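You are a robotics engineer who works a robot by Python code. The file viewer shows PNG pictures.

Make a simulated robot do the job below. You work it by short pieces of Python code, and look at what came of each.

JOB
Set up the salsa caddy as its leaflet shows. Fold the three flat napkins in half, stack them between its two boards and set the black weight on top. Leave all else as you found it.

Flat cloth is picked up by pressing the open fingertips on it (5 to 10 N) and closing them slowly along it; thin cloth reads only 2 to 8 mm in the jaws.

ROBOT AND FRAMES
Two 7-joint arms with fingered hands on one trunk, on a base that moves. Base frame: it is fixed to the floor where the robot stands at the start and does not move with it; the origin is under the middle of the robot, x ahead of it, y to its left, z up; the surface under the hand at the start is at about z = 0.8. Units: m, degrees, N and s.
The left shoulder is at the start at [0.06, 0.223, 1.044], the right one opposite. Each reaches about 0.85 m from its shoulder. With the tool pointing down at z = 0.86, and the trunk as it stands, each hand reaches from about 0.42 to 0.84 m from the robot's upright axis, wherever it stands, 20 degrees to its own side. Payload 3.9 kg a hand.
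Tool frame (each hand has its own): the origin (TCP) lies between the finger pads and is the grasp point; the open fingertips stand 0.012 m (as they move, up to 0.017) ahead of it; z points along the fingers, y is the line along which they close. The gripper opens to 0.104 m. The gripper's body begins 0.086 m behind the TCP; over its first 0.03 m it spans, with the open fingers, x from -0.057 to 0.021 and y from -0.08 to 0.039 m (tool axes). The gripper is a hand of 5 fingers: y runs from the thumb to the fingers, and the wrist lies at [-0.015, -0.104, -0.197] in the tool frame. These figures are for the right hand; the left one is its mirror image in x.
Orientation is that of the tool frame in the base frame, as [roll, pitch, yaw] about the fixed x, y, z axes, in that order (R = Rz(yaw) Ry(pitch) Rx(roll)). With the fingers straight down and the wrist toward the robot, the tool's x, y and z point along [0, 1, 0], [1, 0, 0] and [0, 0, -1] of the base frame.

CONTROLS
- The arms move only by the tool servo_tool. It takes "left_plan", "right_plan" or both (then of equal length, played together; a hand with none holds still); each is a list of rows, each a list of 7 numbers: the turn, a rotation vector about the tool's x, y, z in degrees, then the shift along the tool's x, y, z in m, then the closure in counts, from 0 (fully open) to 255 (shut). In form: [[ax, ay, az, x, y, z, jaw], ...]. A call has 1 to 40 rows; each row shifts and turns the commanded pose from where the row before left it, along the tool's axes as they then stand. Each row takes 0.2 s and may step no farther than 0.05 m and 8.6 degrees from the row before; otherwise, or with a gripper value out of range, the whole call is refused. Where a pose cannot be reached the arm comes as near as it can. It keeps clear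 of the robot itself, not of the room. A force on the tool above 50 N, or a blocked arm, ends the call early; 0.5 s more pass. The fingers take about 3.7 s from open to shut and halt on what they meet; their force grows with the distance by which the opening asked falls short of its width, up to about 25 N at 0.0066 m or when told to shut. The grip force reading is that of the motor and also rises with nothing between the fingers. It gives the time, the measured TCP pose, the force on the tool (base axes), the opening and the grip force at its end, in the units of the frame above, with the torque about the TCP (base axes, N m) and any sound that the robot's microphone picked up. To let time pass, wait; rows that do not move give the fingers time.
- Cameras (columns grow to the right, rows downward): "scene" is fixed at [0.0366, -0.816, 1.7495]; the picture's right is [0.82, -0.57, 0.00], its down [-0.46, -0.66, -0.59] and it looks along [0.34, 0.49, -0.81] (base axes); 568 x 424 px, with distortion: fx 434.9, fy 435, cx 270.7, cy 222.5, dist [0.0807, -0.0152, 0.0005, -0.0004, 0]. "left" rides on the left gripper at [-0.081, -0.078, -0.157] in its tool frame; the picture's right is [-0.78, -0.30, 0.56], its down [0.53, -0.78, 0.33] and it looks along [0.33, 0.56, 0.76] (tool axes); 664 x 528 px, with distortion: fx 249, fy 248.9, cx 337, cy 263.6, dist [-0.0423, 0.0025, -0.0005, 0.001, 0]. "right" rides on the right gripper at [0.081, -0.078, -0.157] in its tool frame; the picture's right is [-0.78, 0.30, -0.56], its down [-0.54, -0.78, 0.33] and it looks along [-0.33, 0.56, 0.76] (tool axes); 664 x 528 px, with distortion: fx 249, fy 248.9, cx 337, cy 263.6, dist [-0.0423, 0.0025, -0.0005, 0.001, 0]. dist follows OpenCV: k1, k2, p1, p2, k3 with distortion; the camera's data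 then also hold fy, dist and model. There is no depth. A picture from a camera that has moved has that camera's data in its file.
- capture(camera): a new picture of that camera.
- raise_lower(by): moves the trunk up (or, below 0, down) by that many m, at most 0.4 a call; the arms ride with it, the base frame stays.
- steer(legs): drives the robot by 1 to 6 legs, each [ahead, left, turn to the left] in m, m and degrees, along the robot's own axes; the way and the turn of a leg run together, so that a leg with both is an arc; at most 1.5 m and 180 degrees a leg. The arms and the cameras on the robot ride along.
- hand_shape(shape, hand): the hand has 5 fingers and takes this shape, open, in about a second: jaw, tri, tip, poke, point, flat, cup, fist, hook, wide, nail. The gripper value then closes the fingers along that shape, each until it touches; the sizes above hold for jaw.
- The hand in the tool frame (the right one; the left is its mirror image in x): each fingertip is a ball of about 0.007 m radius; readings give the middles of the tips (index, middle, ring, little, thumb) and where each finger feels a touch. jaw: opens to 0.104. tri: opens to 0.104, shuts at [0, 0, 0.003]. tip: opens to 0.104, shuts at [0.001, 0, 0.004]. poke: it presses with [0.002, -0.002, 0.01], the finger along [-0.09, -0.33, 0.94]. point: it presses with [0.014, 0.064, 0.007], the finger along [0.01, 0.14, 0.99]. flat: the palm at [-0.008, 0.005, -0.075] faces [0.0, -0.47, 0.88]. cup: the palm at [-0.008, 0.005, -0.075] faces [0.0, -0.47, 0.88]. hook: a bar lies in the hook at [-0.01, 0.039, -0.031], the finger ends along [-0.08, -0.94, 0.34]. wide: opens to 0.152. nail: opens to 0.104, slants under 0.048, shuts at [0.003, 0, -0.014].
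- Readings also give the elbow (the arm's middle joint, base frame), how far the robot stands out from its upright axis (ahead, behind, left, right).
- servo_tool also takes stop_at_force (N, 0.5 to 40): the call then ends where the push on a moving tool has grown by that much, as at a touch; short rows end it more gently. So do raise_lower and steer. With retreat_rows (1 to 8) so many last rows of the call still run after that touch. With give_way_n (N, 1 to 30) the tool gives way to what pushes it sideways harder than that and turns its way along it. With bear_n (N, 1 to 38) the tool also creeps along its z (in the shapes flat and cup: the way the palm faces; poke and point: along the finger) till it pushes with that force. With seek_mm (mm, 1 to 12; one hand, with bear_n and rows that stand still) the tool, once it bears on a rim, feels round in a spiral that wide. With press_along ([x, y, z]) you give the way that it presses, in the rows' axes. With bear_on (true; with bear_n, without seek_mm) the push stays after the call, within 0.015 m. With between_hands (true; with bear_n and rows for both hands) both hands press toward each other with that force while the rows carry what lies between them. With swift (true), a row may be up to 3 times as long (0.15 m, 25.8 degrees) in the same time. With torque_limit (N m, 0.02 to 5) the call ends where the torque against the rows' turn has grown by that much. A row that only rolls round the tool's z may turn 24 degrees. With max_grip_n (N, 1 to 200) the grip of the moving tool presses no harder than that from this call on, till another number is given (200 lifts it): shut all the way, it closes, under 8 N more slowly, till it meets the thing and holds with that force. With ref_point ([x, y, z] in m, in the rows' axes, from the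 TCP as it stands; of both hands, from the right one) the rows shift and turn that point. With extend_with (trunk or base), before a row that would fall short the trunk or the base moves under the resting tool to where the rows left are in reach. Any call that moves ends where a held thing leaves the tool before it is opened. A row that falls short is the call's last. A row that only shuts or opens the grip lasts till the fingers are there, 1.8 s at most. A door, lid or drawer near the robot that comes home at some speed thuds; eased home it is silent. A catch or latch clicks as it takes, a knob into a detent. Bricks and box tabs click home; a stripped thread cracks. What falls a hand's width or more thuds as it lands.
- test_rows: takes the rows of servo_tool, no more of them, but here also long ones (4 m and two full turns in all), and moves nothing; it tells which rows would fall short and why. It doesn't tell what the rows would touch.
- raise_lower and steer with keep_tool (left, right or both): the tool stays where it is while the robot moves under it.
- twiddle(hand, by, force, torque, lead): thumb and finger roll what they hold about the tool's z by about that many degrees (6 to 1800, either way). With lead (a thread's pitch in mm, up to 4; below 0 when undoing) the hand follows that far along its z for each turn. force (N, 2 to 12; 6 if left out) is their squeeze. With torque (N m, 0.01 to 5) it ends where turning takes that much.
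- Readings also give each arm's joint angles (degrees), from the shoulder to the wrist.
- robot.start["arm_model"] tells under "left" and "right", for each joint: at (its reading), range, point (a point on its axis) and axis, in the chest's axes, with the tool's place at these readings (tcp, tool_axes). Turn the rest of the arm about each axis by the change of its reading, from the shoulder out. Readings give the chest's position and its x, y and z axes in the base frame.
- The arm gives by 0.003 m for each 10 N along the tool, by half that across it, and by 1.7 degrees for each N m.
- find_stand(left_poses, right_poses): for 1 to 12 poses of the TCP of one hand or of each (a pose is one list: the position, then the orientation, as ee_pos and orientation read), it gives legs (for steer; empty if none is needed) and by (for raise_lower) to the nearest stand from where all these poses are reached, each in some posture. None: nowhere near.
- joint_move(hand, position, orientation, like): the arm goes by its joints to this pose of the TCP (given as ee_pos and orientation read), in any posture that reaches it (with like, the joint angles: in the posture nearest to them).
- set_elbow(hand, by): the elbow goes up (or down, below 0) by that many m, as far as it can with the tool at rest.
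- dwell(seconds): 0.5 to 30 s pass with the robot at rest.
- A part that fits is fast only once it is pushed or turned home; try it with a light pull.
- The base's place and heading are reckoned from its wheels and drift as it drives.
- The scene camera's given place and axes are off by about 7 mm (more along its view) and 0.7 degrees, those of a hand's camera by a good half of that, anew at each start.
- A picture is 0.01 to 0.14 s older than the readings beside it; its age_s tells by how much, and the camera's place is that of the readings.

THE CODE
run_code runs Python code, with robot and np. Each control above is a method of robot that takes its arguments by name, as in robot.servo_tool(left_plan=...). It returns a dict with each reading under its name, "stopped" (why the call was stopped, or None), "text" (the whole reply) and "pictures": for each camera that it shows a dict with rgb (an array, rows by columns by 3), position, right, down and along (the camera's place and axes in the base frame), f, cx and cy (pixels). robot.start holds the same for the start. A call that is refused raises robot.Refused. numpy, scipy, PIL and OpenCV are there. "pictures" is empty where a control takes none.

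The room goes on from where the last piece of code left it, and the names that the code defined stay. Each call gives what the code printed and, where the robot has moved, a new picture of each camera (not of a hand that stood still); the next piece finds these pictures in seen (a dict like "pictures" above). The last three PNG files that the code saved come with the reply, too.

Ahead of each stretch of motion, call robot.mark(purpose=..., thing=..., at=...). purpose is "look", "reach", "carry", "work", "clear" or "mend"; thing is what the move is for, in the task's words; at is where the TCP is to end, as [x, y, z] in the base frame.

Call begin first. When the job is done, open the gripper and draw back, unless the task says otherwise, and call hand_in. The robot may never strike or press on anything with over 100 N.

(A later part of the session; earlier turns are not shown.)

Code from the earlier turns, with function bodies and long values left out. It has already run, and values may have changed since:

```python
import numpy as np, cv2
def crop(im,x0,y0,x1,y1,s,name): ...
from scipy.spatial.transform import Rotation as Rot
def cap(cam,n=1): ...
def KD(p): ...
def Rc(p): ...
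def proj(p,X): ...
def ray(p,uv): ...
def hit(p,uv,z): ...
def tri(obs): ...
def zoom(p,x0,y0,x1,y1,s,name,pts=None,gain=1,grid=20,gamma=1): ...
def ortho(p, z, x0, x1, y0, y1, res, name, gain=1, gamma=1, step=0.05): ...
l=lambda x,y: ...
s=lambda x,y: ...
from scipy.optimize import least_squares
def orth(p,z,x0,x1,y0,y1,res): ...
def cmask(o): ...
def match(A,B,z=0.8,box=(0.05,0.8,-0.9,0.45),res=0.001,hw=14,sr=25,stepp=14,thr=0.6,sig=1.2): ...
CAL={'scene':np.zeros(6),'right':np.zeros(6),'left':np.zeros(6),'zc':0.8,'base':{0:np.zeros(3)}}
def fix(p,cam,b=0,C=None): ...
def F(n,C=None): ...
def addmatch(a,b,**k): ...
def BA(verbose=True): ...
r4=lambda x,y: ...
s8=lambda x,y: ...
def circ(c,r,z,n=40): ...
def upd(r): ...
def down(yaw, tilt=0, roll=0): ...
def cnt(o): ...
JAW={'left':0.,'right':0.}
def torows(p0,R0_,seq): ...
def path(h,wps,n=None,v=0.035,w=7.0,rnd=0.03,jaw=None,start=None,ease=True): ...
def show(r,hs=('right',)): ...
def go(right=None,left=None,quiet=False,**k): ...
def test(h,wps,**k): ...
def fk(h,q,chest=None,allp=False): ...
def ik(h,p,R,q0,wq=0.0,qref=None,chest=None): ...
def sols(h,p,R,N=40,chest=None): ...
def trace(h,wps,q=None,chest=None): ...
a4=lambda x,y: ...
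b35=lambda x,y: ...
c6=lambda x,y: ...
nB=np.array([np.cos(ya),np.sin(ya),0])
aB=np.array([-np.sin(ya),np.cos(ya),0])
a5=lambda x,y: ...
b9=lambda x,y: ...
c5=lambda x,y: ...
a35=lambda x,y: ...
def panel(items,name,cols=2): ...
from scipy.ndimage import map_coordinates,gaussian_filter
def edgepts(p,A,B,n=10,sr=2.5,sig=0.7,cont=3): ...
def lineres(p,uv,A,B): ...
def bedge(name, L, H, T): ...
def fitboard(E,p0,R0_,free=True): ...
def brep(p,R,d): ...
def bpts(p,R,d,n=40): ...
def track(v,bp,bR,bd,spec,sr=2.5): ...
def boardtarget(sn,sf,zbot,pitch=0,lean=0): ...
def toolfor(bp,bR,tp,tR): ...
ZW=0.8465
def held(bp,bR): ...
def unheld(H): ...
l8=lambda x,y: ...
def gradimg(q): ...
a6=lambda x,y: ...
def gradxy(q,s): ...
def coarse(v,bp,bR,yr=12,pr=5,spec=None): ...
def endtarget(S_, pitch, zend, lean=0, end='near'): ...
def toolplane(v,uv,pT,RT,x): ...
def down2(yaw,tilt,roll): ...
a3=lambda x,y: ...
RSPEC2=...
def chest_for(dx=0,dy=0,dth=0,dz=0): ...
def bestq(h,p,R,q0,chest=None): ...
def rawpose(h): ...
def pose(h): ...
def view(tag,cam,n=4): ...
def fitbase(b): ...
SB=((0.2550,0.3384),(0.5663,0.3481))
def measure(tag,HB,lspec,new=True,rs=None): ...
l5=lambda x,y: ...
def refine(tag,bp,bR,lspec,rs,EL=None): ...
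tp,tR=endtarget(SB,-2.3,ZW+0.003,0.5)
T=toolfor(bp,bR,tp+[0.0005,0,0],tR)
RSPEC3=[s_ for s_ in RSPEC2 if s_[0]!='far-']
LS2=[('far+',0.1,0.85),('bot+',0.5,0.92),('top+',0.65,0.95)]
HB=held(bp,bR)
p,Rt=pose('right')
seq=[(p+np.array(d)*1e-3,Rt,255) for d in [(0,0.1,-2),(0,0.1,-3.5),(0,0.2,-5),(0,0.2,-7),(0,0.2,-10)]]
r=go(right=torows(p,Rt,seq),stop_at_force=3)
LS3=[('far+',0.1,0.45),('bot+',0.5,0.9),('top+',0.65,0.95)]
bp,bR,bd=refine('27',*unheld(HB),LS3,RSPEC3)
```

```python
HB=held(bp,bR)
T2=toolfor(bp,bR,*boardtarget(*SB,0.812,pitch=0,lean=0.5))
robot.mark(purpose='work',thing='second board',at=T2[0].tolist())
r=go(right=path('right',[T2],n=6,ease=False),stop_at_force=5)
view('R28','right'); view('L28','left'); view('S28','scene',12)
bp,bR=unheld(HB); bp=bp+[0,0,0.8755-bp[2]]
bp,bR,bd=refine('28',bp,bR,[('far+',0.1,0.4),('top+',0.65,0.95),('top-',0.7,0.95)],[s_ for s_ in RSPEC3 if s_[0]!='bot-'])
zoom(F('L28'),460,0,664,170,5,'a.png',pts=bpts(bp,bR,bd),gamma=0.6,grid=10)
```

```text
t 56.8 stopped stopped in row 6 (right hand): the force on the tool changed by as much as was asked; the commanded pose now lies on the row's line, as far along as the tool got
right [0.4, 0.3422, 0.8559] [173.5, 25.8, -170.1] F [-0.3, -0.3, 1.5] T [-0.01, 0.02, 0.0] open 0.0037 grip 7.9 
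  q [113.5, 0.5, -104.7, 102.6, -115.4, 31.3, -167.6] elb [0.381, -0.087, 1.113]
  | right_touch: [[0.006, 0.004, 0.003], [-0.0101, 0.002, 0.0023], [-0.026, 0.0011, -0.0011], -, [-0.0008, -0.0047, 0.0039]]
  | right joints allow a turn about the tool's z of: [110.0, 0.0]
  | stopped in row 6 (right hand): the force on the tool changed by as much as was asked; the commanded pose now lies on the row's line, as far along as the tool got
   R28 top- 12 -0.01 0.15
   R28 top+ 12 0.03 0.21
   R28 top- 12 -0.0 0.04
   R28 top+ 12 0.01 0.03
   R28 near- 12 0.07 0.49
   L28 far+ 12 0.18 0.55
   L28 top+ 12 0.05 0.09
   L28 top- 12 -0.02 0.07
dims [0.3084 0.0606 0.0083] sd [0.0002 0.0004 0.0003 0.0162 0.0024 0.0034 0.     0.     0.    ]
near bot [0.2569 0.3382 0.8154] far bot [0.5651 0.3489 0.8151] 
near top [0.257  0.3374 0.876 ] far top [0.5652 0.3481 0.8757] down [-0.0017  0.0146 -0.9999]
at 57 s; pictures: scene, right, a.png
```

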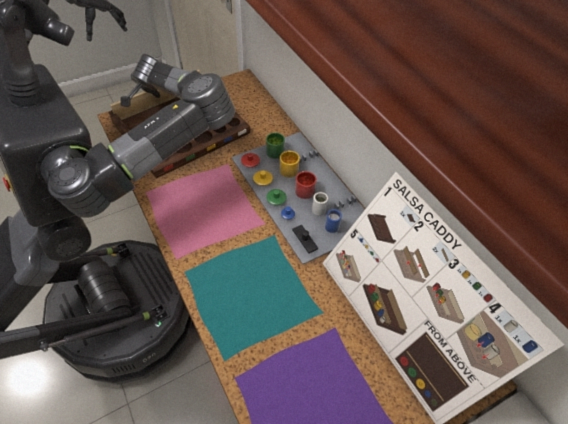

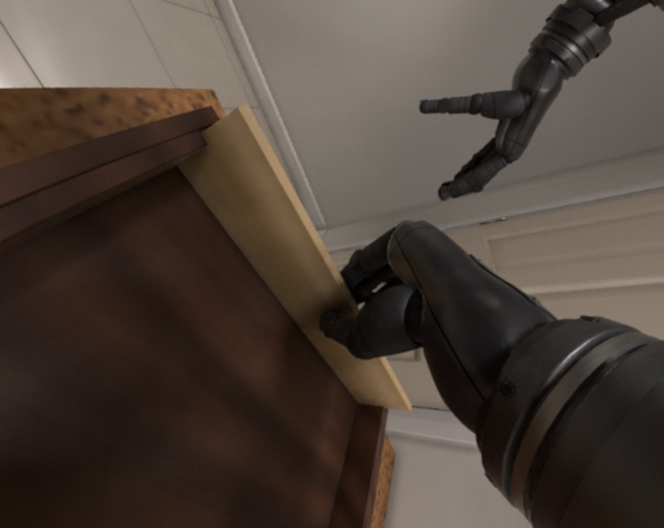

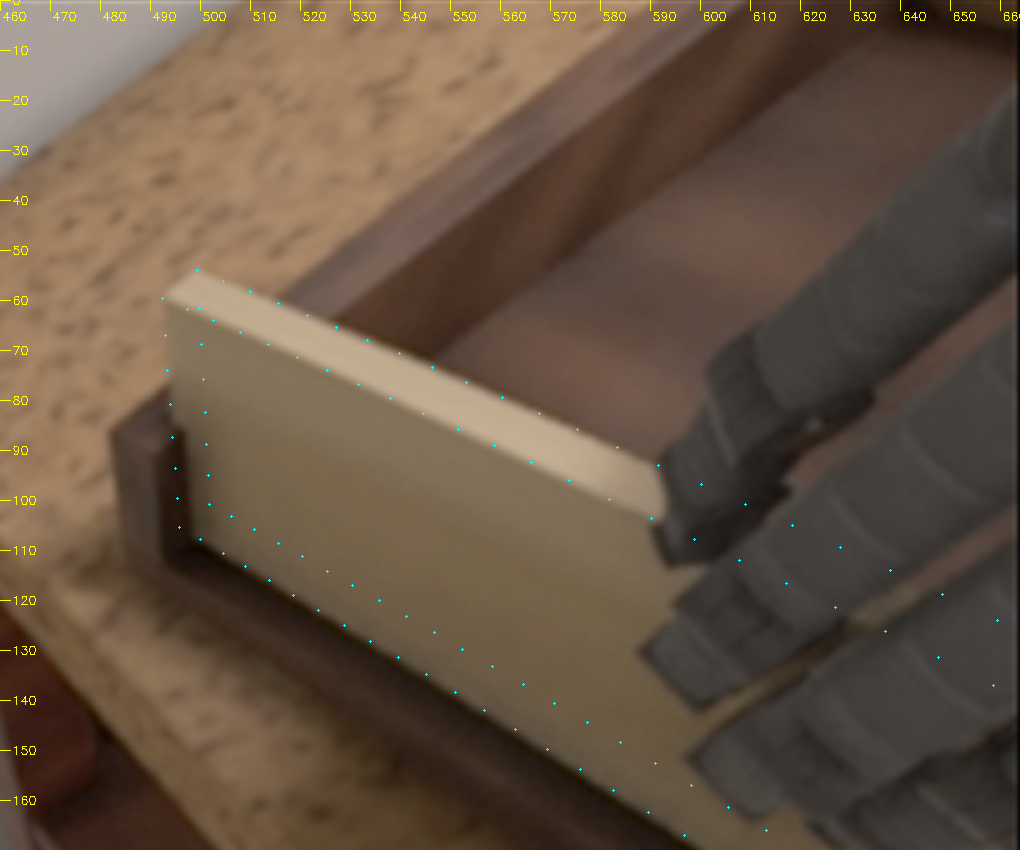

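```python
def circedges(v,c,r,z,a0=0,a1=360,n=24,sr=2.0):
    q=F(v); out=[]
    for a in np.radians(np.linspace(a0,a1,n,endpoint=(a1-a0<360))):
        X=np.array([c[0]+r*np.cos(a),c[1]+r*np.sin(a),z]); t=np.array([-np.sin(a),np.cos(a),0])*1e-4
        u=proj(q,X); d=proj(q,X+t)-u
        if u.min()<5 or u[0]>q['rgb'].shape[1]-6 or u[1]>q['rgb'].shape[0]-6: continue
        d/=np.linalg.norm(d); e=edge1(q,u,d,sr)
        if e is not None: out.append(e)
    return np.array(out).reshape(-1,2)
_gc={}
def edge1(q,c,d,sr):
    k=id(q['rgb'])
    if k not in _gc: _gc[k]=(q['rgb'],np.stack([gaussian_filter(q['rgb'][...,ch].astype(float)**0.6*9,0.6) for ch in range(3)],0))
    im=_gc[k][1]; nn=np.array([-d[1],d[0]]); ts=np.arange(-sr-1,sr+1.01,0.1); prof=0
    for kk in(-0.7,0,0.7):
        x=c+d*kk+ts[:,None]*nn; prof=prof+np.array([map_coordinates(im[ch],[x[:,1],x[:,0]],order=1,mode='nearest') for ch in range(3)])
    g=np.linalg.norm(prof[:,10:]-prof[:,:-10],axis=0); tt=ts[5:-5]; i=g.argmax()
    if not 2<i<len(g)-3 or g[i]<9: return None
    w=np.clip(g-0.7*g[i],0,None)*(abs(tt-tt[i])<1.2); return c+nn*(w@tt/w.sum())
def fitcirc(views,c,r,z,sr=(3,2,1.5),zs=0.01,rs=0.003,quiet=False,arc=None):
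    x0=np.array([c[0],c[1],r,z]); x=x0.copy()
    for s_ in sr:
        E=[(F(v),circedges(v,x[:2],x[2],x[3],*(arc or {}).get(v,(0,360)),sr=s_ if v[0]!='S' else min(s_,1.2))) for v in views]
        def f(x,rep=False):
            o=[[(x[3]-x0[3])/zs,(x[2]-x0[2])/rs]]
            for (q,uv),v in zip(E,views):
                if len(uv)<2: continue
                H=hit(q,uv,x[3])[:,:2]-x[:2]; nrm=np.linalg.norm(H,axis=1); Pn=np.c_[x[:2]+H/nrm[:,None]*x[2],np.full(len(H),x[3])]
                t=proj(q,Pn+np.c_[-H[:,1],H[:,0],0*nrm]*1e-3)-proj(q,Pn); t/=np.linalg.norm(t,axis=1,keepdims=True); dd=uv-proj(q,Pn); e=dd[:,0]*t[:,1]-dd[:,1]*t[:,0]
                o.append(e/0.5)
                if rep: print('   ',v,len(e),'mad %.2f'%np.median(abs(e)),end='')
            return np.concatenate(o)
        x=least_squares(f,x,loss='cauchy',x_scale=0.002).x
    if not quiet: f(x,True); print('\n  ->',x)
    return x
CUP={}
for k,c,r_,vs in [('green',(0.5925,-0.048),0.0265,['R1','R2','S4']),('yellow',(0.585,-0.1305),0.0265,['R1','R2','R20','R21','R23','S4']),('red',(0.575,-0.218),0.0265,['R1','R2','R20','R21','R23','S4']),('white',(0.566,-0.292),0.018,['R1','R20','R23','S4']),('blue',(0.561,-0.3555),0.018,['R1','R23','S4'])]:
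    print(k); CUP[k]=fitcirc(vs,c,r_,0.867)
HOLE={}
for k,c,r_,vs in [('red',(0.296,0.109),0.028,['R4','R8','R17','S1']),('green',(0.368,0.1115),0.028,['R0','R4','R8','R17','S1']),('yellow',(0.44,0.1143),0.028,['R0','R4','R8','R17','S1']),('blue',(0.4995,0.115),0.0195,['R0','R4','R17','S1']),('white',(0.5515,0.1168),0.0195,['R0','L0','R4','S1'])]:
    print('hole',k); HOLE[k]=fitcirc(vs,c,r_,0.831)
zoom(F('R1'),0,130,400,480,3,'a.png',pts=np.concatenate([circ(x[:2],x[2],x[3]) for x in CUP.values()]),gamma=0.8)
zoom(F('R4'),0,230,360,470,3,'b.png',pts=np.concatenate([circ(x[:2],x[2],x[3]) for x in HOLE.values()]),gamma=0.6)
```

```text
green
    R1 18 mad 0.55    R2 10 mad 0.32    S4 18 mad 0.26
  -> [ 0.5941 -0.0473  0.0262  0.8651]
yellow
    R1 19 mad 0.33    R2 17 mad 0.41    R20 16 mad 0.43    R21 16 mad 0.57    R23 18 mad 0.46    S4 18 mad 0.40
  -> [ 0.5855 -0.1324  0.0264  0.864 ]
red
    R1 24 mad 0.32    R2 23 mad 0.40    R20 23 mad 0.39    R21 21 mad 0.39    R23 24 mad 0.10    S4 24 mad 0.19
  -> [ 0.576  -0.2198  0.0241  0.8642]
white
    R1 21 mad 0.41    R20 20 mad 0.49    R23 22 mad 0.48    S4 22 mad 0.23
  -> [ 0.5649 -0.2913  0.0168  0.8669]
blue
    R1 21 mad 0.39    R23 23 mad 0.43    S4 13 mad 0.60
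  -> [ 0.562  -0.3571  0.0169  0.8641]
hole red
    R4 24 mad 0.26    R8 24 mad 0.16    R17 24 mad 0.17    S1 24 mad 0.30
  -> [0.2961 0.1087 0.0289 0.8318]
hole green
    R0 20 mad 0.48    R4 24 mad 0.13    R8 24 mad 0.12    R17 24 mad 0.21    S1 24 mad 0.24
  -> [0.3683 0.111  0.029  0.8311]
hole yellow
    R0 24 mad 0.34    R4 24 mad 0.11    R8 24 mad 0.12    R17 24 mad 0.21    S1 24 mad 0.22
  -> [0.4402 0.1133 0.0288 0.8314]
hole blue
    R0 24 mad 0.09    R4 24 mad 0.09    R17 24 mad 0.13    S1 24 mad 0.25
  -> [0.5002 0.1152 0.0197 0.8315]
hole white
    R0 24 mad 0.13    L0 24 mad 0.09    R4 24 mad 0.13    S1 24 mad 0.20
  -> [0.5519 0.1168 0.0196 0.832 ]
at 57 s; pictures: a.png, b.png
```

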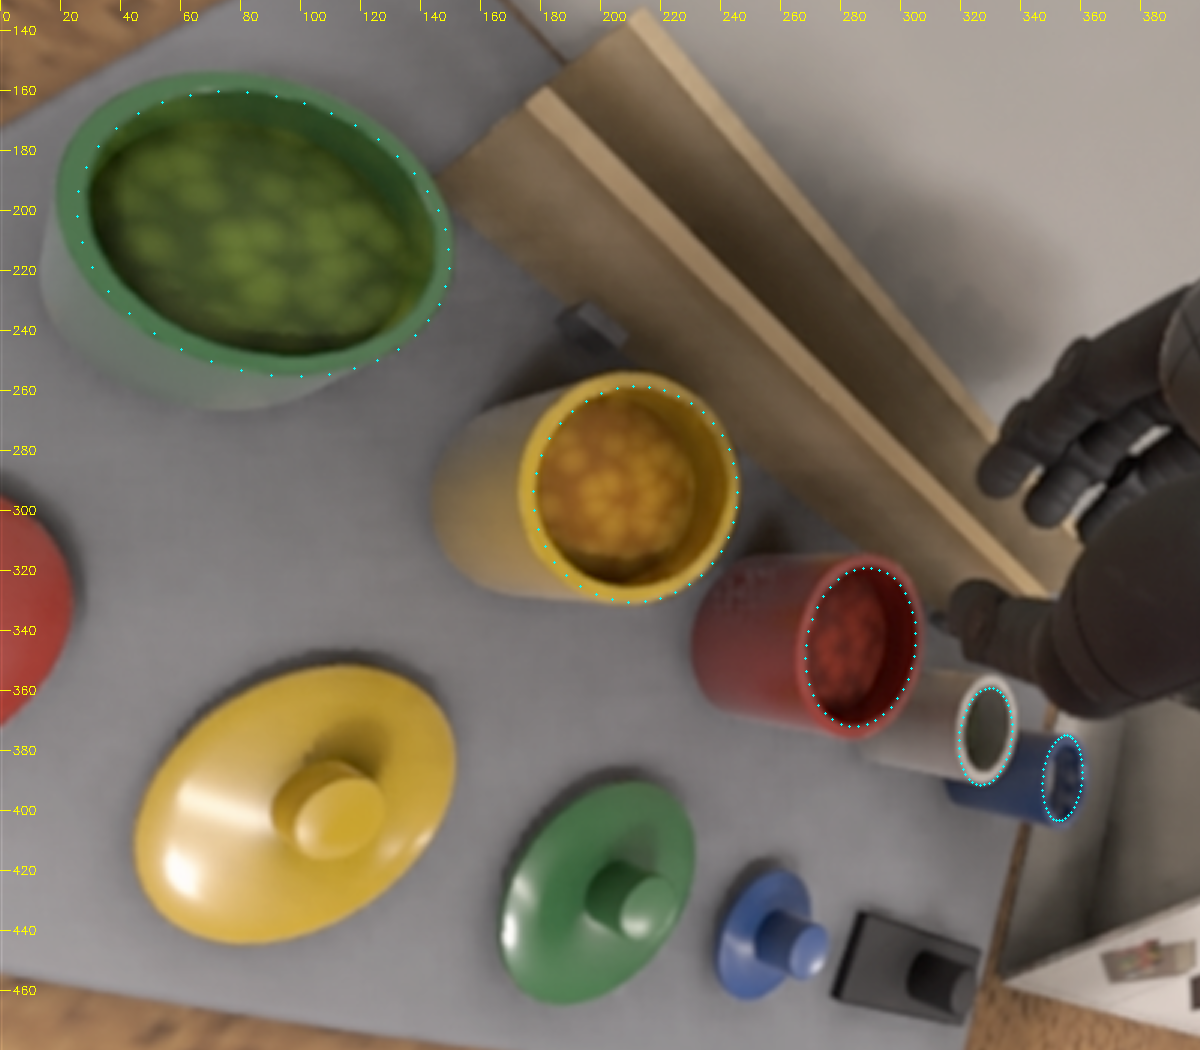

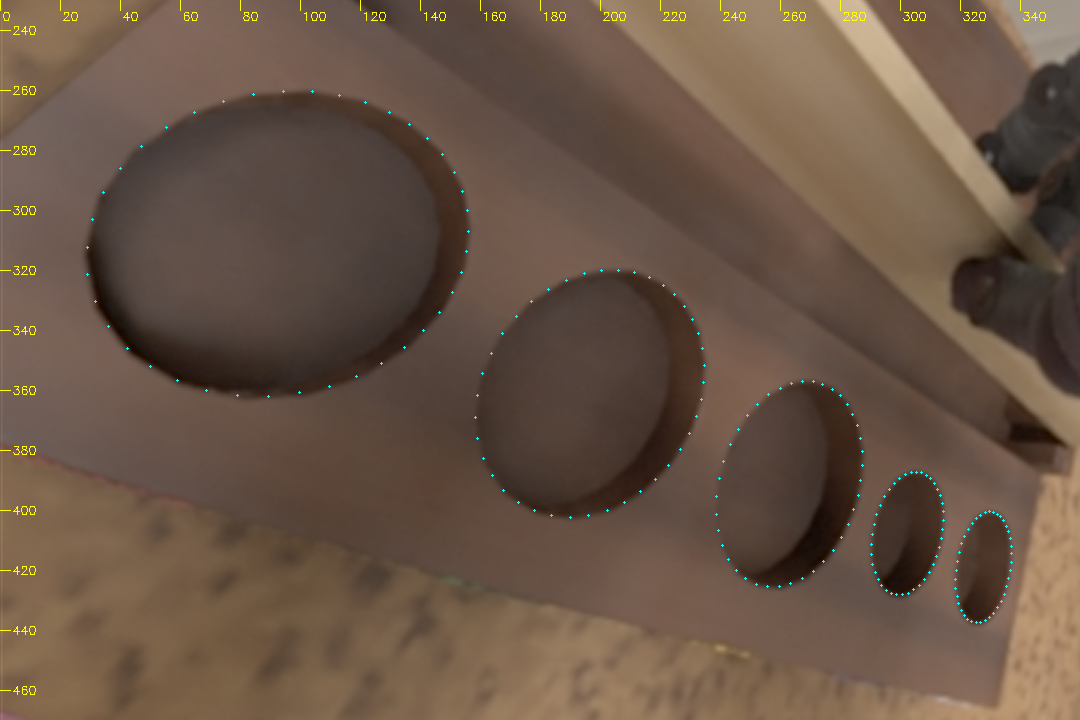

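```python
for k,c,r_,vs in [('green',(0.5941,-0.0462),0.024,['R1','R2','S4']),('yellow',(0.5855,-0.1312),0.024,['R1','R2','R20','R21','R23','S4']),('red',(0.576,-0.2198),0.024,['R1','R2','R20','R21','R23','S4']),('white',(0.5665,-0.2935),0.0148,['R1','R20','R23','S4']),('blue',(0.561,-0.357),0.0148,['R1','R23','S4'])]:
    print(k); CUP[k]=fitcirc(vs,c,r_,0.8642,zs=0.0005,sr=(2,1.5,1.2))
zoom(F('R1'),0,130,400,480,3,'a.png',pts=np.concatenate([circ(x[:2],x[2]+d,x[3]) for x in CUP.values() for d in(0,0.0035)]),gamma=0.8)
p,Rt=pose('right')
def tst(h,w,start=None):
    p,Rt=start or pose(h); rows=torows(p,Rt,[(np.array(a,float),b,JAW[h]) for a,b in w]); return robot.test_rows(**{h+'_plan':rows})['text'].split('\n')[0][:230]
for k in ['red','green','yellow','blue','white']:
    for yp,yh in((-10,45),):
        w=[(p+[0,0,0.07],Rt),((*CUP[k][:2],0.92),down(yp)),((*CUP[k][:2],0.853),down(yp)),((*CUP[k][:2],0.93),down(yp)),((*HOLE[k][:2],0.92),down(yh)),((*HOLE[k][:2],0.86),down(yh))]
        print(k,tst('right',w))
        if k in('red','blue'): trace('right',w)
```

```text
green
    R1 24 mad 0.17    R2 11 mad 0.15    S4 19 mad 0.13
  -> [ 0.5957 -0.0457  0.0245  0.8641]
yellow
    R1 24 mad 0.39    R2 22 mad 0.38    R20 24 mad 0.54    R21 22 mad 0.17    R23 24 mad 0.28    S4 22 mad 0.56
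  -> [ 0.586  -0.1307  0.0246  0.8635]
red
    R1 24 mad 0.32    R2 24 mad 0.36    R20 23 mad 0.38    R21 21 mad 0.39    R23 24 mad 0.10    S4 24 mad 0.20
  -> [ 0.576  -0.2198  0.0241  0.8642]
white
    R1 24 mad 0.21    R20 23 mad 0.22    R23 24 mad 0.18    S4 18 mad 0.37
  -> [ 0.5677 -0.2936  0.0147  0.8647]
blue
    R1 23 mad 0.30    R23 23 mad 0.13    S4 14 mad 0.24
  -> [ 0.5606 -0.3599  0.0148  0.864 ]
red right hand would fall short: row 5, 6 (row 5: joint 4 at its end (1 is at the shoulder); short by 0.061 m and 8.0 degrees; the last pose is in reach with the trunk moved by 0.1 m; with extend_with the robot looks for a place from 
[0.4   0.343 0.926] [ 136.   -3. -113.  101.  -91.   17. -172.] err 0.4 elb [ 0.33 -0.07  1.23]
[ 0.576 -0.22   0.92 ] [ 105.   63.  -83.  101. -113.   76. -131.] err 0.0 elb [ 0.23 -0.39  1.06]
[ 0.576 -0.22   0.853] [  85.   63.  -70.  103. -123.   74. -130.] err 0.0 elb [ 0.22 -0.39  1.01]
[ 0.576 -0.22   0.93 ] [  92.   61.  -64.  101. -118.   84. -134.] err 0.0 elb [ 0.24 -0.38  1.03]
[0.296 0.109 0.92 ] [ 101.   29.  -70.  144. -106.   89. -111.] err 4.4 elb [ 0.36 -0.24  1.06]
[0.296 0.109 0.86 ] [ 103.   30.  -87.  144. -117.   79. -108.] err 12.3 elb [ 0.35 -0.25  1.06]
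green every row is in reach
yellow every row is in reach
blue every row is in reach
[0.4   0.343 0.926] [ 136.   -3. -113.  101.  -91.   17. -172.] err 0.4 elb [ 0.33 -0.07  1.23]
[ 0.561 -0.36   0.92 ] [  96.   74.  -72.   90. -107.   71. -154.] err 0.0 elb [ 0.17 -0.41  1.04]
[ 0.561 -0.36   0.853] [  73.   74.  -55.   91. -113.   66. -153.] err 0.0 elb [ 0.16 -0.41  1.  ]
[ 0.561 -0.36   0.93 ] [  81.   71.  -49.   89. -112.   78. -157.] err 0.0 elb [ 0.18 -0.41  1.02]
[0.5   0.115 0.92 ] [  96.   29.  -72.  107. -108.   75. -148.] err 0.0 elb [ 0.35 -0.25  1.03]
[0.5   0.115 0.86 ] [  98.   32.  -84.  109. -111.   64. -144.] err 0.0 elb [ 0.35 -0.26  1.03]
white every row is in reach
at 57 s; pictures: scene, a.png
```

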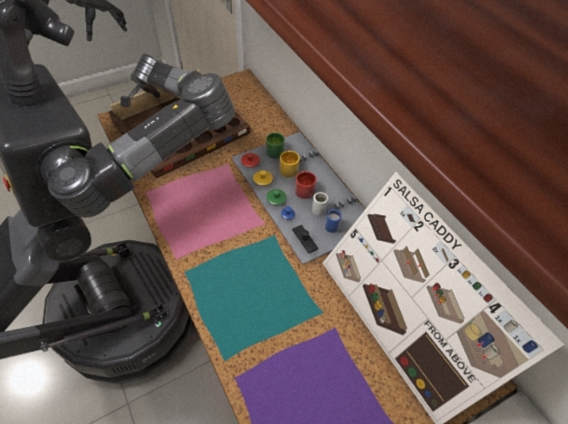

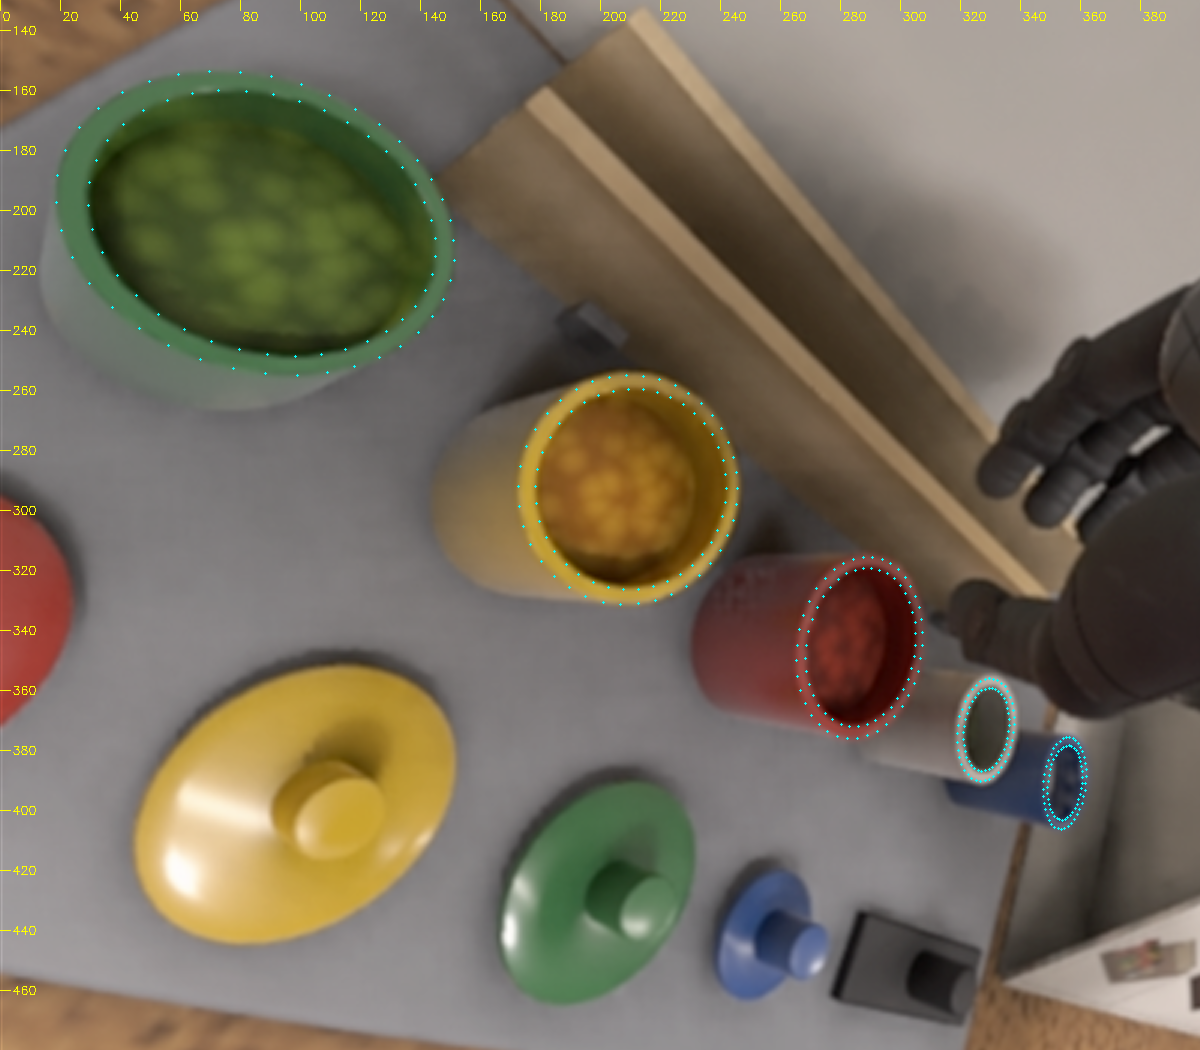

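```python
BL,_=tri([(F('S0'),np.array([322.5,263])),(F('R1'),np.array([334.5,458]))]); print(BL,_)
q=F('S0'); d=ray(q,(395.5,171.5))[0]; t=((BL-q['position'])@aB)/(d@aB); TL=q['position']+t*d; print('top left',TL,'wall dist',(np.array([0.7165,-0.0685,0])-TL)@nB)
print('blue to leaflet plane',(np.r_[CUP['blue'][:2],0]-BL)@aB)
print(proj(F('R23'),[BL+(TL-BL)*u for u in(0,.2,.4,.6)]))
for dx,dy in((0,-0.12),(-0.04,-0.12),(-0.04,-0.16),(-0.08,-0.1)):
    ch=chest_for(dx,dy); o=[]
    for pp,yy in[((*CUP['red'][:2],0.92),-8),((*CUP['blue'][:2],0.92),-8),((*CUP['green'][:2],0.92),0),((0.48,-0.35,0.9),-6),((*HOLE['red'][:2],0.93),45),((*HOLE['yellow'][:2],0.93),45),((*HOLE['white'][:2],0.92),45)]:
        q,e,m=bestq('right',np.array(pp),down(yy),np.array([100,25,-85,100,-115,75,-130.]),ch); o.append((round(e,1),round(m)))
    print(dx,dy,o)
```

```text
[ 0.4731 -0.4308  0.8085] [array([-0.1, -0. ]), array([ 0.1, -0.1])]
top left [ 0.6205 -0.4469  1.0692] wall dist 0.05435348601045999
blue to leaflet plane 0.07997382302346806
[[302.6375 551.3099]
 [345.4365 523.2017]
 [387.9752 494.3044]
 [429.7947 464.9434]]
0 -0.12 [(np.float64(0.0), 39), (np.float64(0.0), 39), (np.float64(0.0), 37), (np.float64(0.0), 23), (np.float64(0.0), 16), (np.float64(0.0), 36), (np.float64(0.0), 25)]
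-0.04 -0.12 [(np.float64(0.0), 41), (np.float64(0.0), 35), (np.float64(0.0), 38), (np.float64(0.0), 31), (np.float64(0.0), 21), (np.float64(0.0), 35), (np.float64(0.0), 16)]
-0.04 -0.16 [(np.float64(0.0), 38), (np.float64(0.0), 41), (np.float64(0.0), 37), (np.float64(0.0), 28), (np.float64(0.0), 26), (np.float64(0.0), 28), (np.float64(0.0), 16)]
-0.08 -0.1 [(np.float64(0.0), 45), (np.float64(0.0), 28), (np.float64(0.0), 42), (np.float64(0.0), 36), (np.float64(0.0), 24), (np.float64(0.0), 31), (np.float64(0.0), 5)]
at 57 s; pictures: none, as the robot has not moved
```

```python
p,Rt=pose('right'); j=cnt(0.024)
robot.mark(purpose='clear',thing='second board',at=(p+[0.02,-0.04,0.085]).tolist())
r=go(right=[[0,0,0,0,0,0,j]],quiet=True)
r=go(right=path('right',[(p+[0,0,0.045],Rt),(p+[0.03,-0.05,0.08],down2(75,4,-15))],v=0.025,w=6,rnd=0.015),quiet=True)
robot.mark(purpose='reach',thing='red cup',at=[0.576,-0.22,0.91])
r=upd(robot.steer(legs=[[-0.02,-0.12,0]])); print(r['robot x, y, heading'])
CAL['base'][2]=CAL['base'][1].copy(); BS=2
r=upd(robot.hand_shape(shape='tri',hand='right')); JAW['right']=0; print(r['right_fingertips'],r['right_opening'])
r=go(right=path('right',[((0.573,-0.217,0.915),down(-8))],jaw=cnt(0.076),v=0.04,w=7.5)); print(r['right_fingertips'])
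```

```text
[-0.0202, -0.001, 0.1]
[[0.0087, 0.0564, 0.004], [-0.0094, 0.0571, 0.0033], [-0.0242, -0.0082, -0.0512], [-0.0359, -0.0088, -0.0557], [-0.0006, -0.0584, 0.0029]] 0.097
t 67.0 stopped None
right [0.5748, -0.2181, 0.9149] [-179.8, -0.1, 82.1] F [-0.1, 0.1, 0.0] T [-0.02, -0.02, -0.01] open 0.0756 grip 0.1 
  q [126.0, 45.1, -112.1, 100.6, -107.0, 66.7, -111.8] elb [0.265, -0.443, 1.1409]
  | right joints allow a turn about the tool's z of: [130.0, -40.0]
[[0.0089, 0.0455, 0.0044], [-0.0085, 0.0451, 0.0046], [-0.0247, -0.0076, -0.0551], [-0.0359, -0.0079, -0.0606], [0.0003, -0.0458, 0.0024]]
at 67 s; pictures: scene, right, left
```

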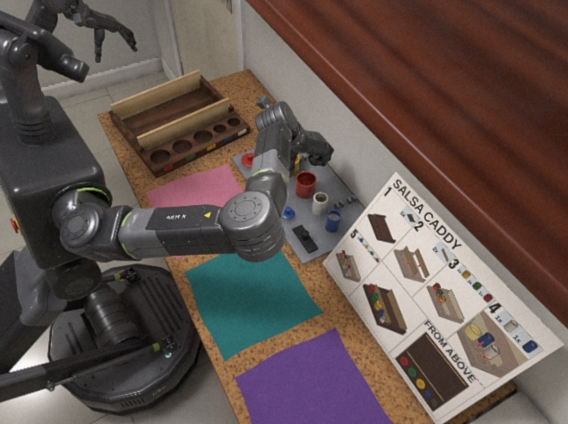

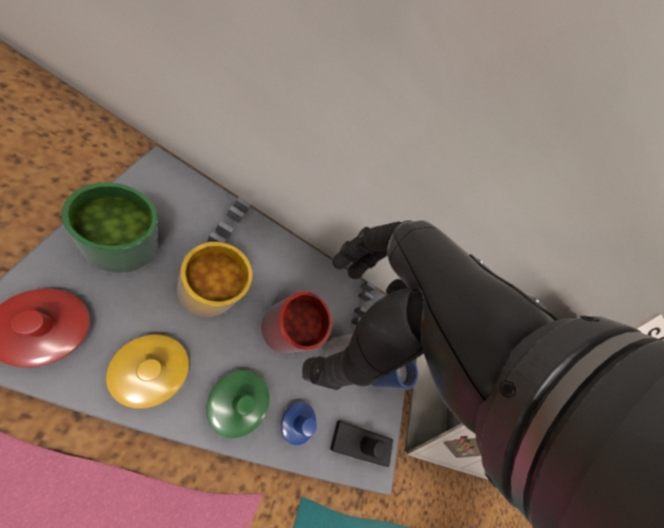

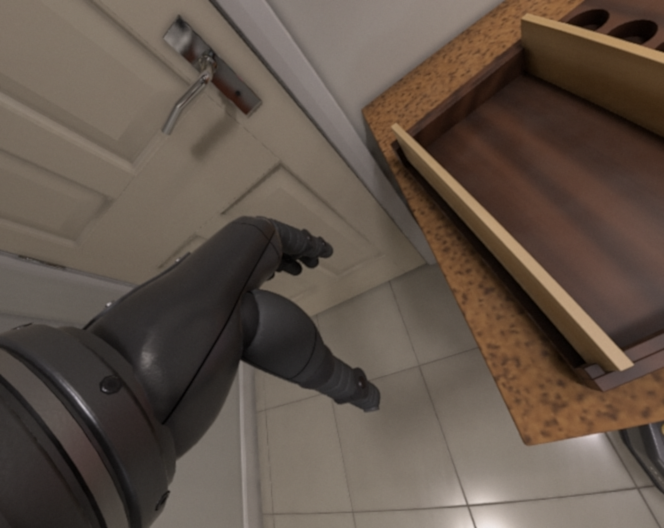

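```python
view('R30','right',6);view('L30','left',6);view('S30','scene',12)
addmatch('R30','R0',sr=10,hw=10,stepp=10); addmatch('L30','L0',sr=10,hw=10,stepp=10); addmatch('R30','R1',sr=10,hw=10,stepp=10); addmatch('R30','S24',sr=10,hw=12,stepp=12); addmatch('R30','R4',sr=10,hw=10,stepp=10)
fitbase(2)
for k in('green','yellow','red'): print(k,CUP[k],fitcirc(['R30'],CUP[k][:2],0.0243,0.8642,zs=0.0001,sr=(2,1.5,1.2),quiet=True))
zoom(F('R30'),0,270,420,490,3.3,'a.png',gamma=0.8)
```

```text
R30 R0 69 [0.0012 0.0009 0.    ]
L30 L0 261 [ 0.0005 -0.0004  0.    ]
R30 R1 117 [0.0016 0.0006 0.    ]
R30 S24 87 [0.0015 0.0004 0.    ]
R30 R4 58 [0.0012 0.0005 0.    ]
R30 R0 69 med [-0.182  -0.4498] mad [0.197  0.4629]
L30 L0 261 med [0.3985 0.956 ] mad [0.4036 0.956 ]
R30 R1 117 med [ 0.0632 -0.227 ] mad [0.1247 0.272 ]
R30 S24 87 med [ 0.0029 -0.1408] mad [0.1255 0.1531]
R30 R4 58 med [-0.2238 -0.0664] mad [0.2238 0.1075]
base 2 [ 0.0002  0.0014 -0.0013] [0.0001 0.0001 0.0002]
green [ 0.5957 -0.0457  0.0245  0.8641] [ 0.5957 -0.0455  0.0244  0.8642]
yellow [ 0.586  -0.1307  0.0246  0.8635] [ 0.5865 -0.1299  0.0244  0.8642]
red [ 0.576  -0.2198  0.0241  0.8642] [ 0.5764 -0.2193  0.0242  0.8642]
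at 67 s; pictures: a.png
```

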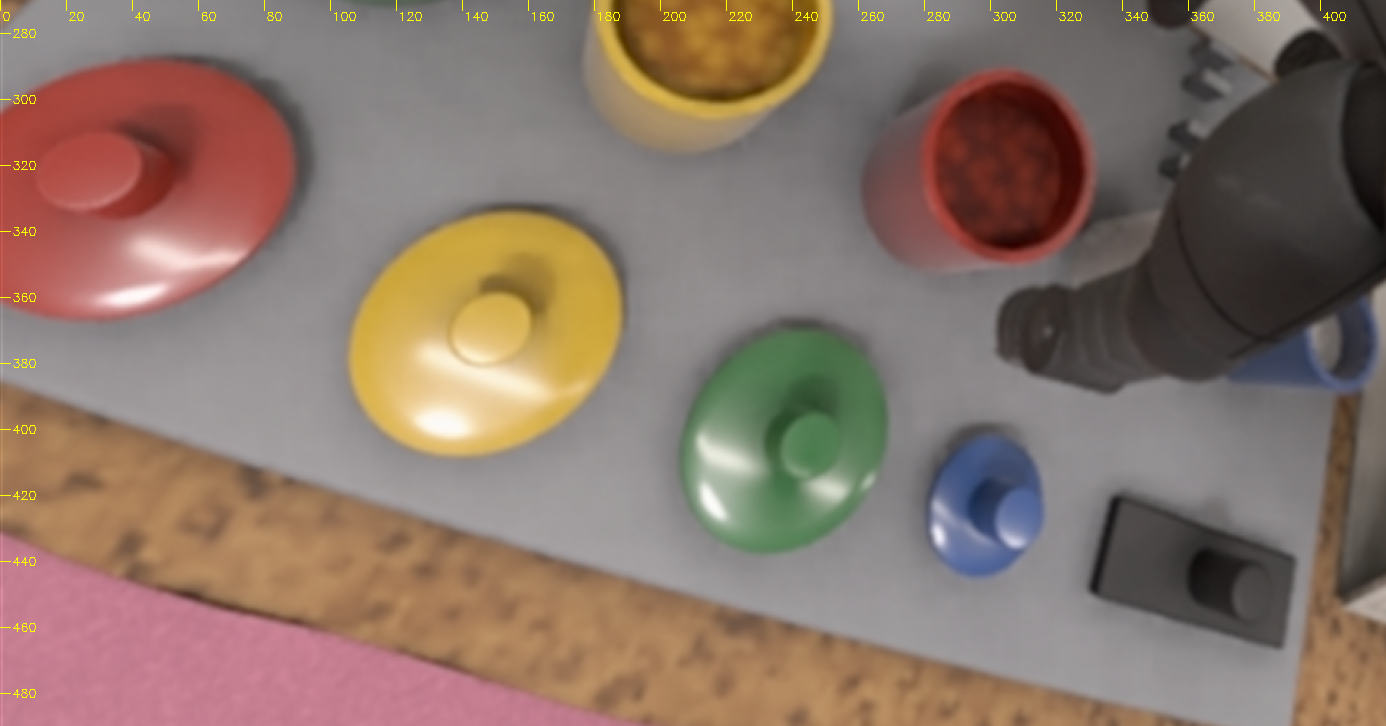

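```python
CUP['red'][:2]=[0.5762,-0.2195]; CUP['yellow'][:2]=[0.5863,-0.1302]; CUP['green'][:2]=[0.5957,-0.0456]
ZR=0.8642
G=np.r_[CUP['red'][:2],ZR-0.013]
robot.mark(purpose='reach',thing='red cup',at=G.tolist())
r=go(right=path('right',[(G+[0,0,0.03],down(-8)),(G,down(-8))],v=0.02,rnd=0.01),quiet=True)
r=go(right=[[0,0,0,0,0,0,255]],max_grip_n=8); print(r['right_fingertips'])
view('R31','right'); x=fitcirc(['R31'],CUP['red'][:2],0.0243,ZR,zs=0.0003,rs=0.0003,sr=(3,2,1.5)); print(pose('right')[0])
zoom(F('R31'),240,230,420,400,5,'a.png',pts=np.r_[circ(x[:2],x[2],x[3]),circ(x[:2],0.0277,0.808)],gamma=0.8)
```

```text
t 70.5 stopped None
right [0.5759, -0.2197, 0.8512] [-179.9, -0.1, 82.2] F [0.0, 0.3, 0.3] T [-0.01, -0.02, -0.01] open 0.049 grip 8.5 
  q [119.3, 45.4, -114.3, 101.9, -115.2, 62.1, -106.5] elb [0.274, -0.444, 1.113]
  | right_touch: [[0.0078, 0.0272, 0.0041], [-0.0072, 0.0272, 0.0033], -, -, [0.0, -0.0278, 0.0033]]
  | right joints allow a turn about the tool's z of: [140.0, -40.0]
[[0.0088, 0.0308, 0.0033], [-0.0085, 0.0326, 0.0038], [-0.0248, -0.0079, -0.0612], [-0.0351, -0.0076, -0.0667], [0.0004, -0.0342, 0.0022]]
    R31 17 mad 0.21
  -> [ 0.5759 -0.2197  0.0244  0.8642]
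[ 0.5759 -0.2191  0.8512]
at 70 s; pictures: scene, right, a.png
```

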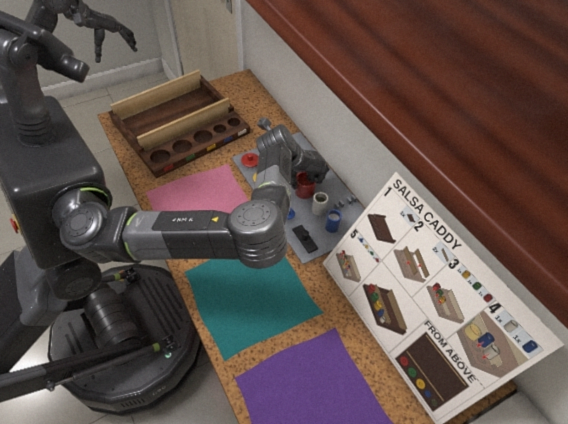

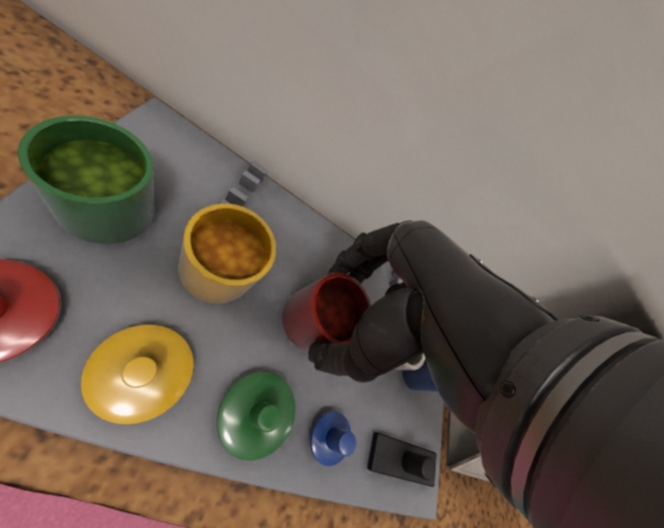

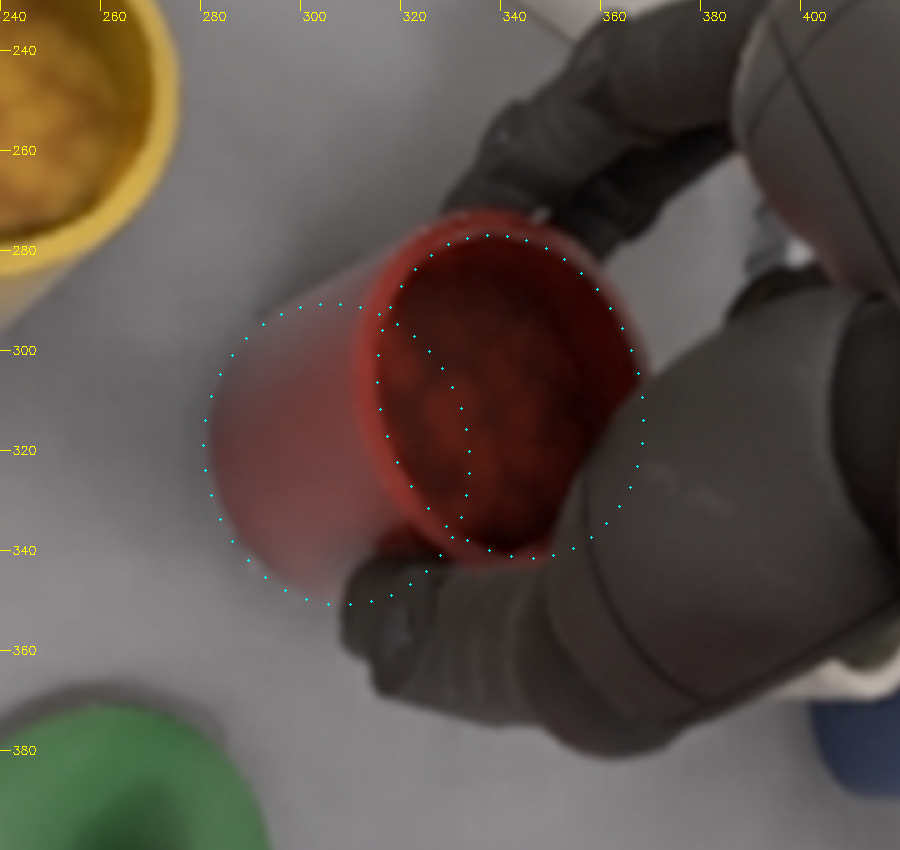

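```python
def cupheld(x):
    p,Rt=pose('right'); return Rt.inv().apply(np.r_[x[:2],ZR]-p),Rt.inv()
CH=ZR-0.808
def cuptool(HC,hole,zbot,yaw):
    R=Rot.from_euler('z',yaw,degrees=True)*HC[1].inv()   # yaw = turn since the pick
    return np.r_[hole[:2],zbot+CH]-R.apply(HC[0]),R
def cuppts(HC,ri,ro):
    c,R=unheld(HC); return np.r_[c+R.apply(circ((0,0),ri,0)),c+R.apply(circ((0,0),ro,-CH))],c,R
HC=cupheld(x); p,Rt=pose('right')
T=cuptool(HC,HOLE['red'],0.838,53)
robot.mark(purpose='carry',thing='red cup',at=T[0].tolist())
rows=path('right',[(p+[-0.005,0.003,0.06],Rt),(T[0]+[0.012,-0.018,0.03],down(42)),T],v=0.03,w=6,rnd=0.02); print(len(rows))
r=go(right=rows); print(r['right_fingertips'])
view('R32','right'); pts,c,R=cuppts(HC,0.0243,0.0275); print(c,c+R.apply([0,0,-CH]),HOLE['red'])
zoom(F('R32'),240,230,420,400,5,'a.png',pts=np.r_[pts,circ(HOLE['red'][:2],0.029,0.8315,80)],gamma=0.6)
```

```text
21
t 75.1 stopped None
right [0.2955, 0.1081, 0.8786] [-179.8, 0.3, 134.8] F [0.0, 0.2, -1.5] T [-0.03, 0.0, 0.0] open 0.0487 grip 7.9 
  q [124.5, 6.7, -99.9, 127.9, -113.9, 63.6, -92.4] elb [0.341, -0.243, 1.174]
  | right_touch: [[0.0079, 0.0262, 0.0047], [-0.0067, 0.0258, 0.0046], -, -, [-0.0002, -0.0276, 0.0037]]
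  | right joints allow a turn about the tool's z of: [80.0, -50.0]
[[0.0088, 0.0308, 0.0033], [-0.0085, 0.0326, 0.0038], [-0.0249, -0.0052, -0.0655], [-0.0368, -0.0062, -0.0698], [0.0004, -0.0342, 0.0022]]
[0.2963 0.1088 0.8916] [0.2966 0.1084 0.8354] [0.2961 0.1087 0.0289 0.8318]
at 75 s; pictures: scene, right, a.png
```

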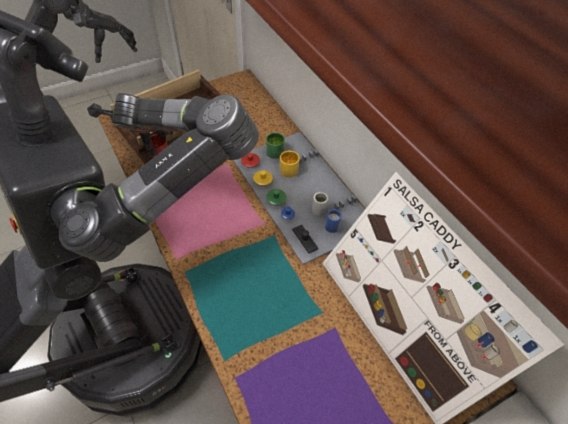

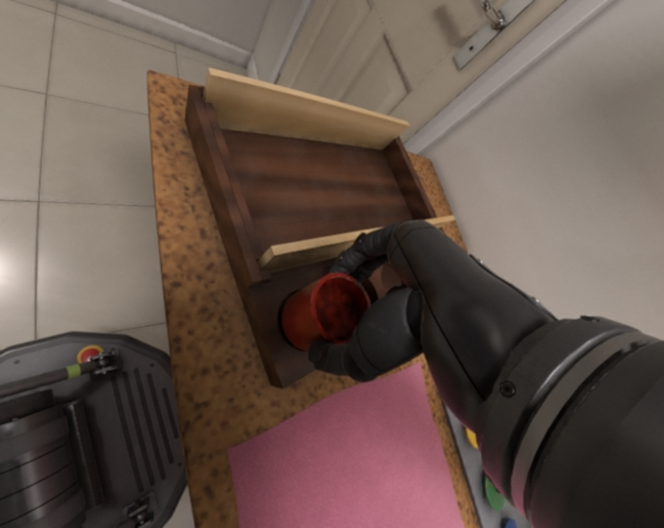

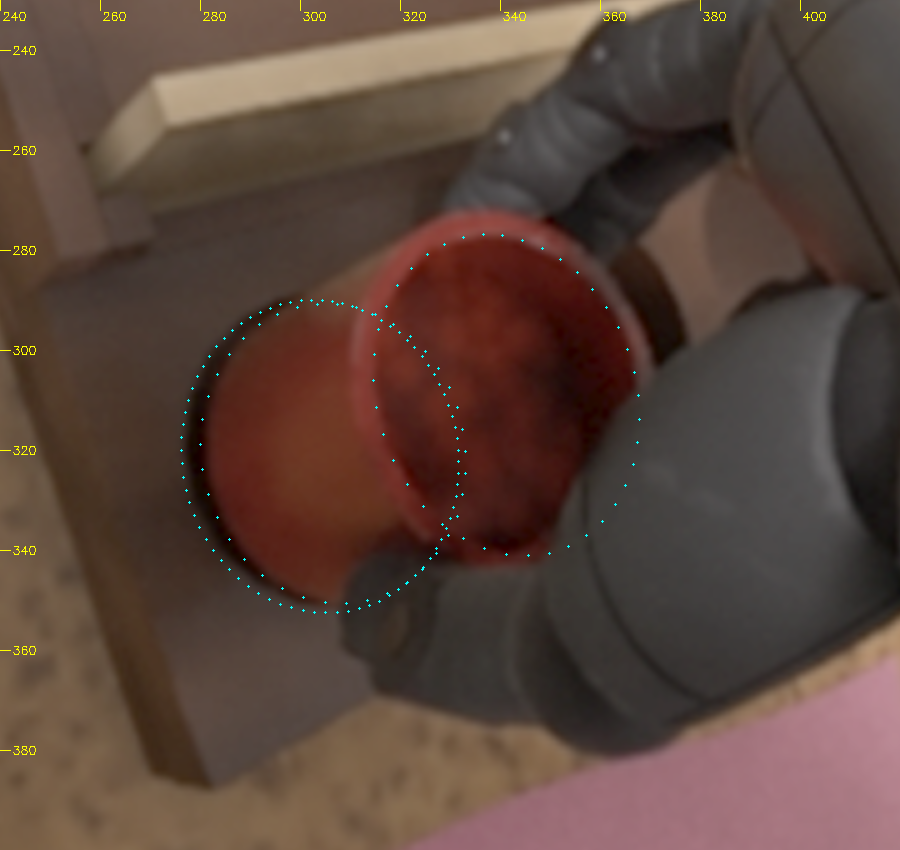

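```python
T=cuptool(HC,HOLE['red'],0.8115,53)
robot.mark(purpose='carry',thing='red cup',at=T[0].tolist())
r=go(right=path('right',[T],n=6,ease=False),stop_at_force=4)
pts,c,R=cuppts(HC,0.0243,0.0275); print(c,c+R.apply([0,0,-CH]))
```

```text
t 76.8 stopped None
right [0.2955, 0.1087, 0.8557] [179.9, -0.3, 135.4] F [0.0, 0.2, -1.5] T [-0.02, -0.01, 0.0] open 0.049 grip 8.0 
  q [121.4, 6.3, -102.7, 128.4, -119.4, 62.9, -90.4] elb [0.348, -0.24, 1.157]
  | right_touch: [[0.0077, 0.0257, 0.0037], [-0.0068, 0.0268, 0.004], -, -, [-0.0009, -0.0285, 0.0034]]
  | right joints allow a turn about the tool's z of: [100.0, -50.0]
[0.2964 0.1093 0.8687] [0.2964 0.1095 0.8125]
at 77 s; pictures: scene, right
```

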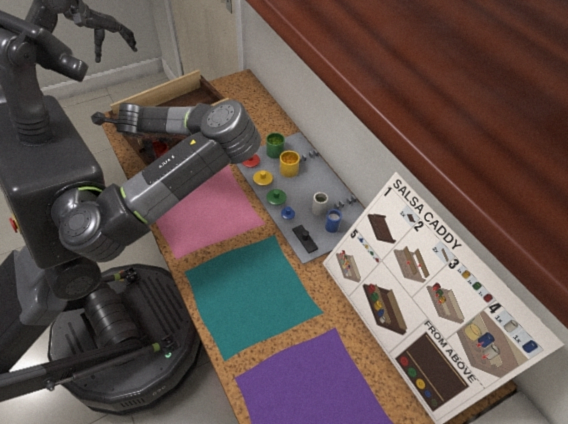

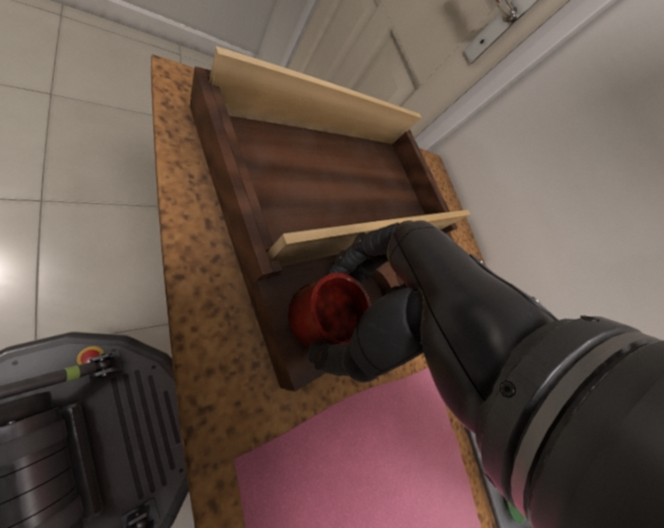

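```python
p,Rt=pose('right')
r=go(right=path('right',[(p-[0,0,0.008],Rt)],n=4,ease=False),stop_at_force=3)
pts,c,R=cuppts(HC,0.0243,0.0275); print(c,c+R.apply([0,0,-CH]))
```

```text
t 77.9 stopped stopped in row 3 (right hand): the force on the tool changed by as much as was asked; the commanded pose now lies on the row's line, as far along as the tool got
right [0.2957, 0.1093, 0.855] [179.9, -0.3, 135.4] F [-0.4, 0.1, 0.4] T [-0.06, 0.01, -0.02] open 0.049 grip 8.4 
  q [121.2, 6.1, -102.7, 128.2, -119.4, 62.9, -90.5] elb [0.348, -0.239, 1.156]
  | right_touch: [[0.008, 0.0253, 0.0038], [-0.0069, 0.0273, 0.0048], -, -, [-0.0014, -0.0277, 0.0028]]
  | right joints allow a turn about the tool's z of: [100.0, -50.0]
  | stopped in row 3 (right hand): the force on the tool changed by as much as was asked; the commanded pose now lies on the row's line, as far along as the tool got
[0.2966 0.1099 0.868 ] [0.2966 0.1101 0.8118]
at 78 s; pictures: scene
```

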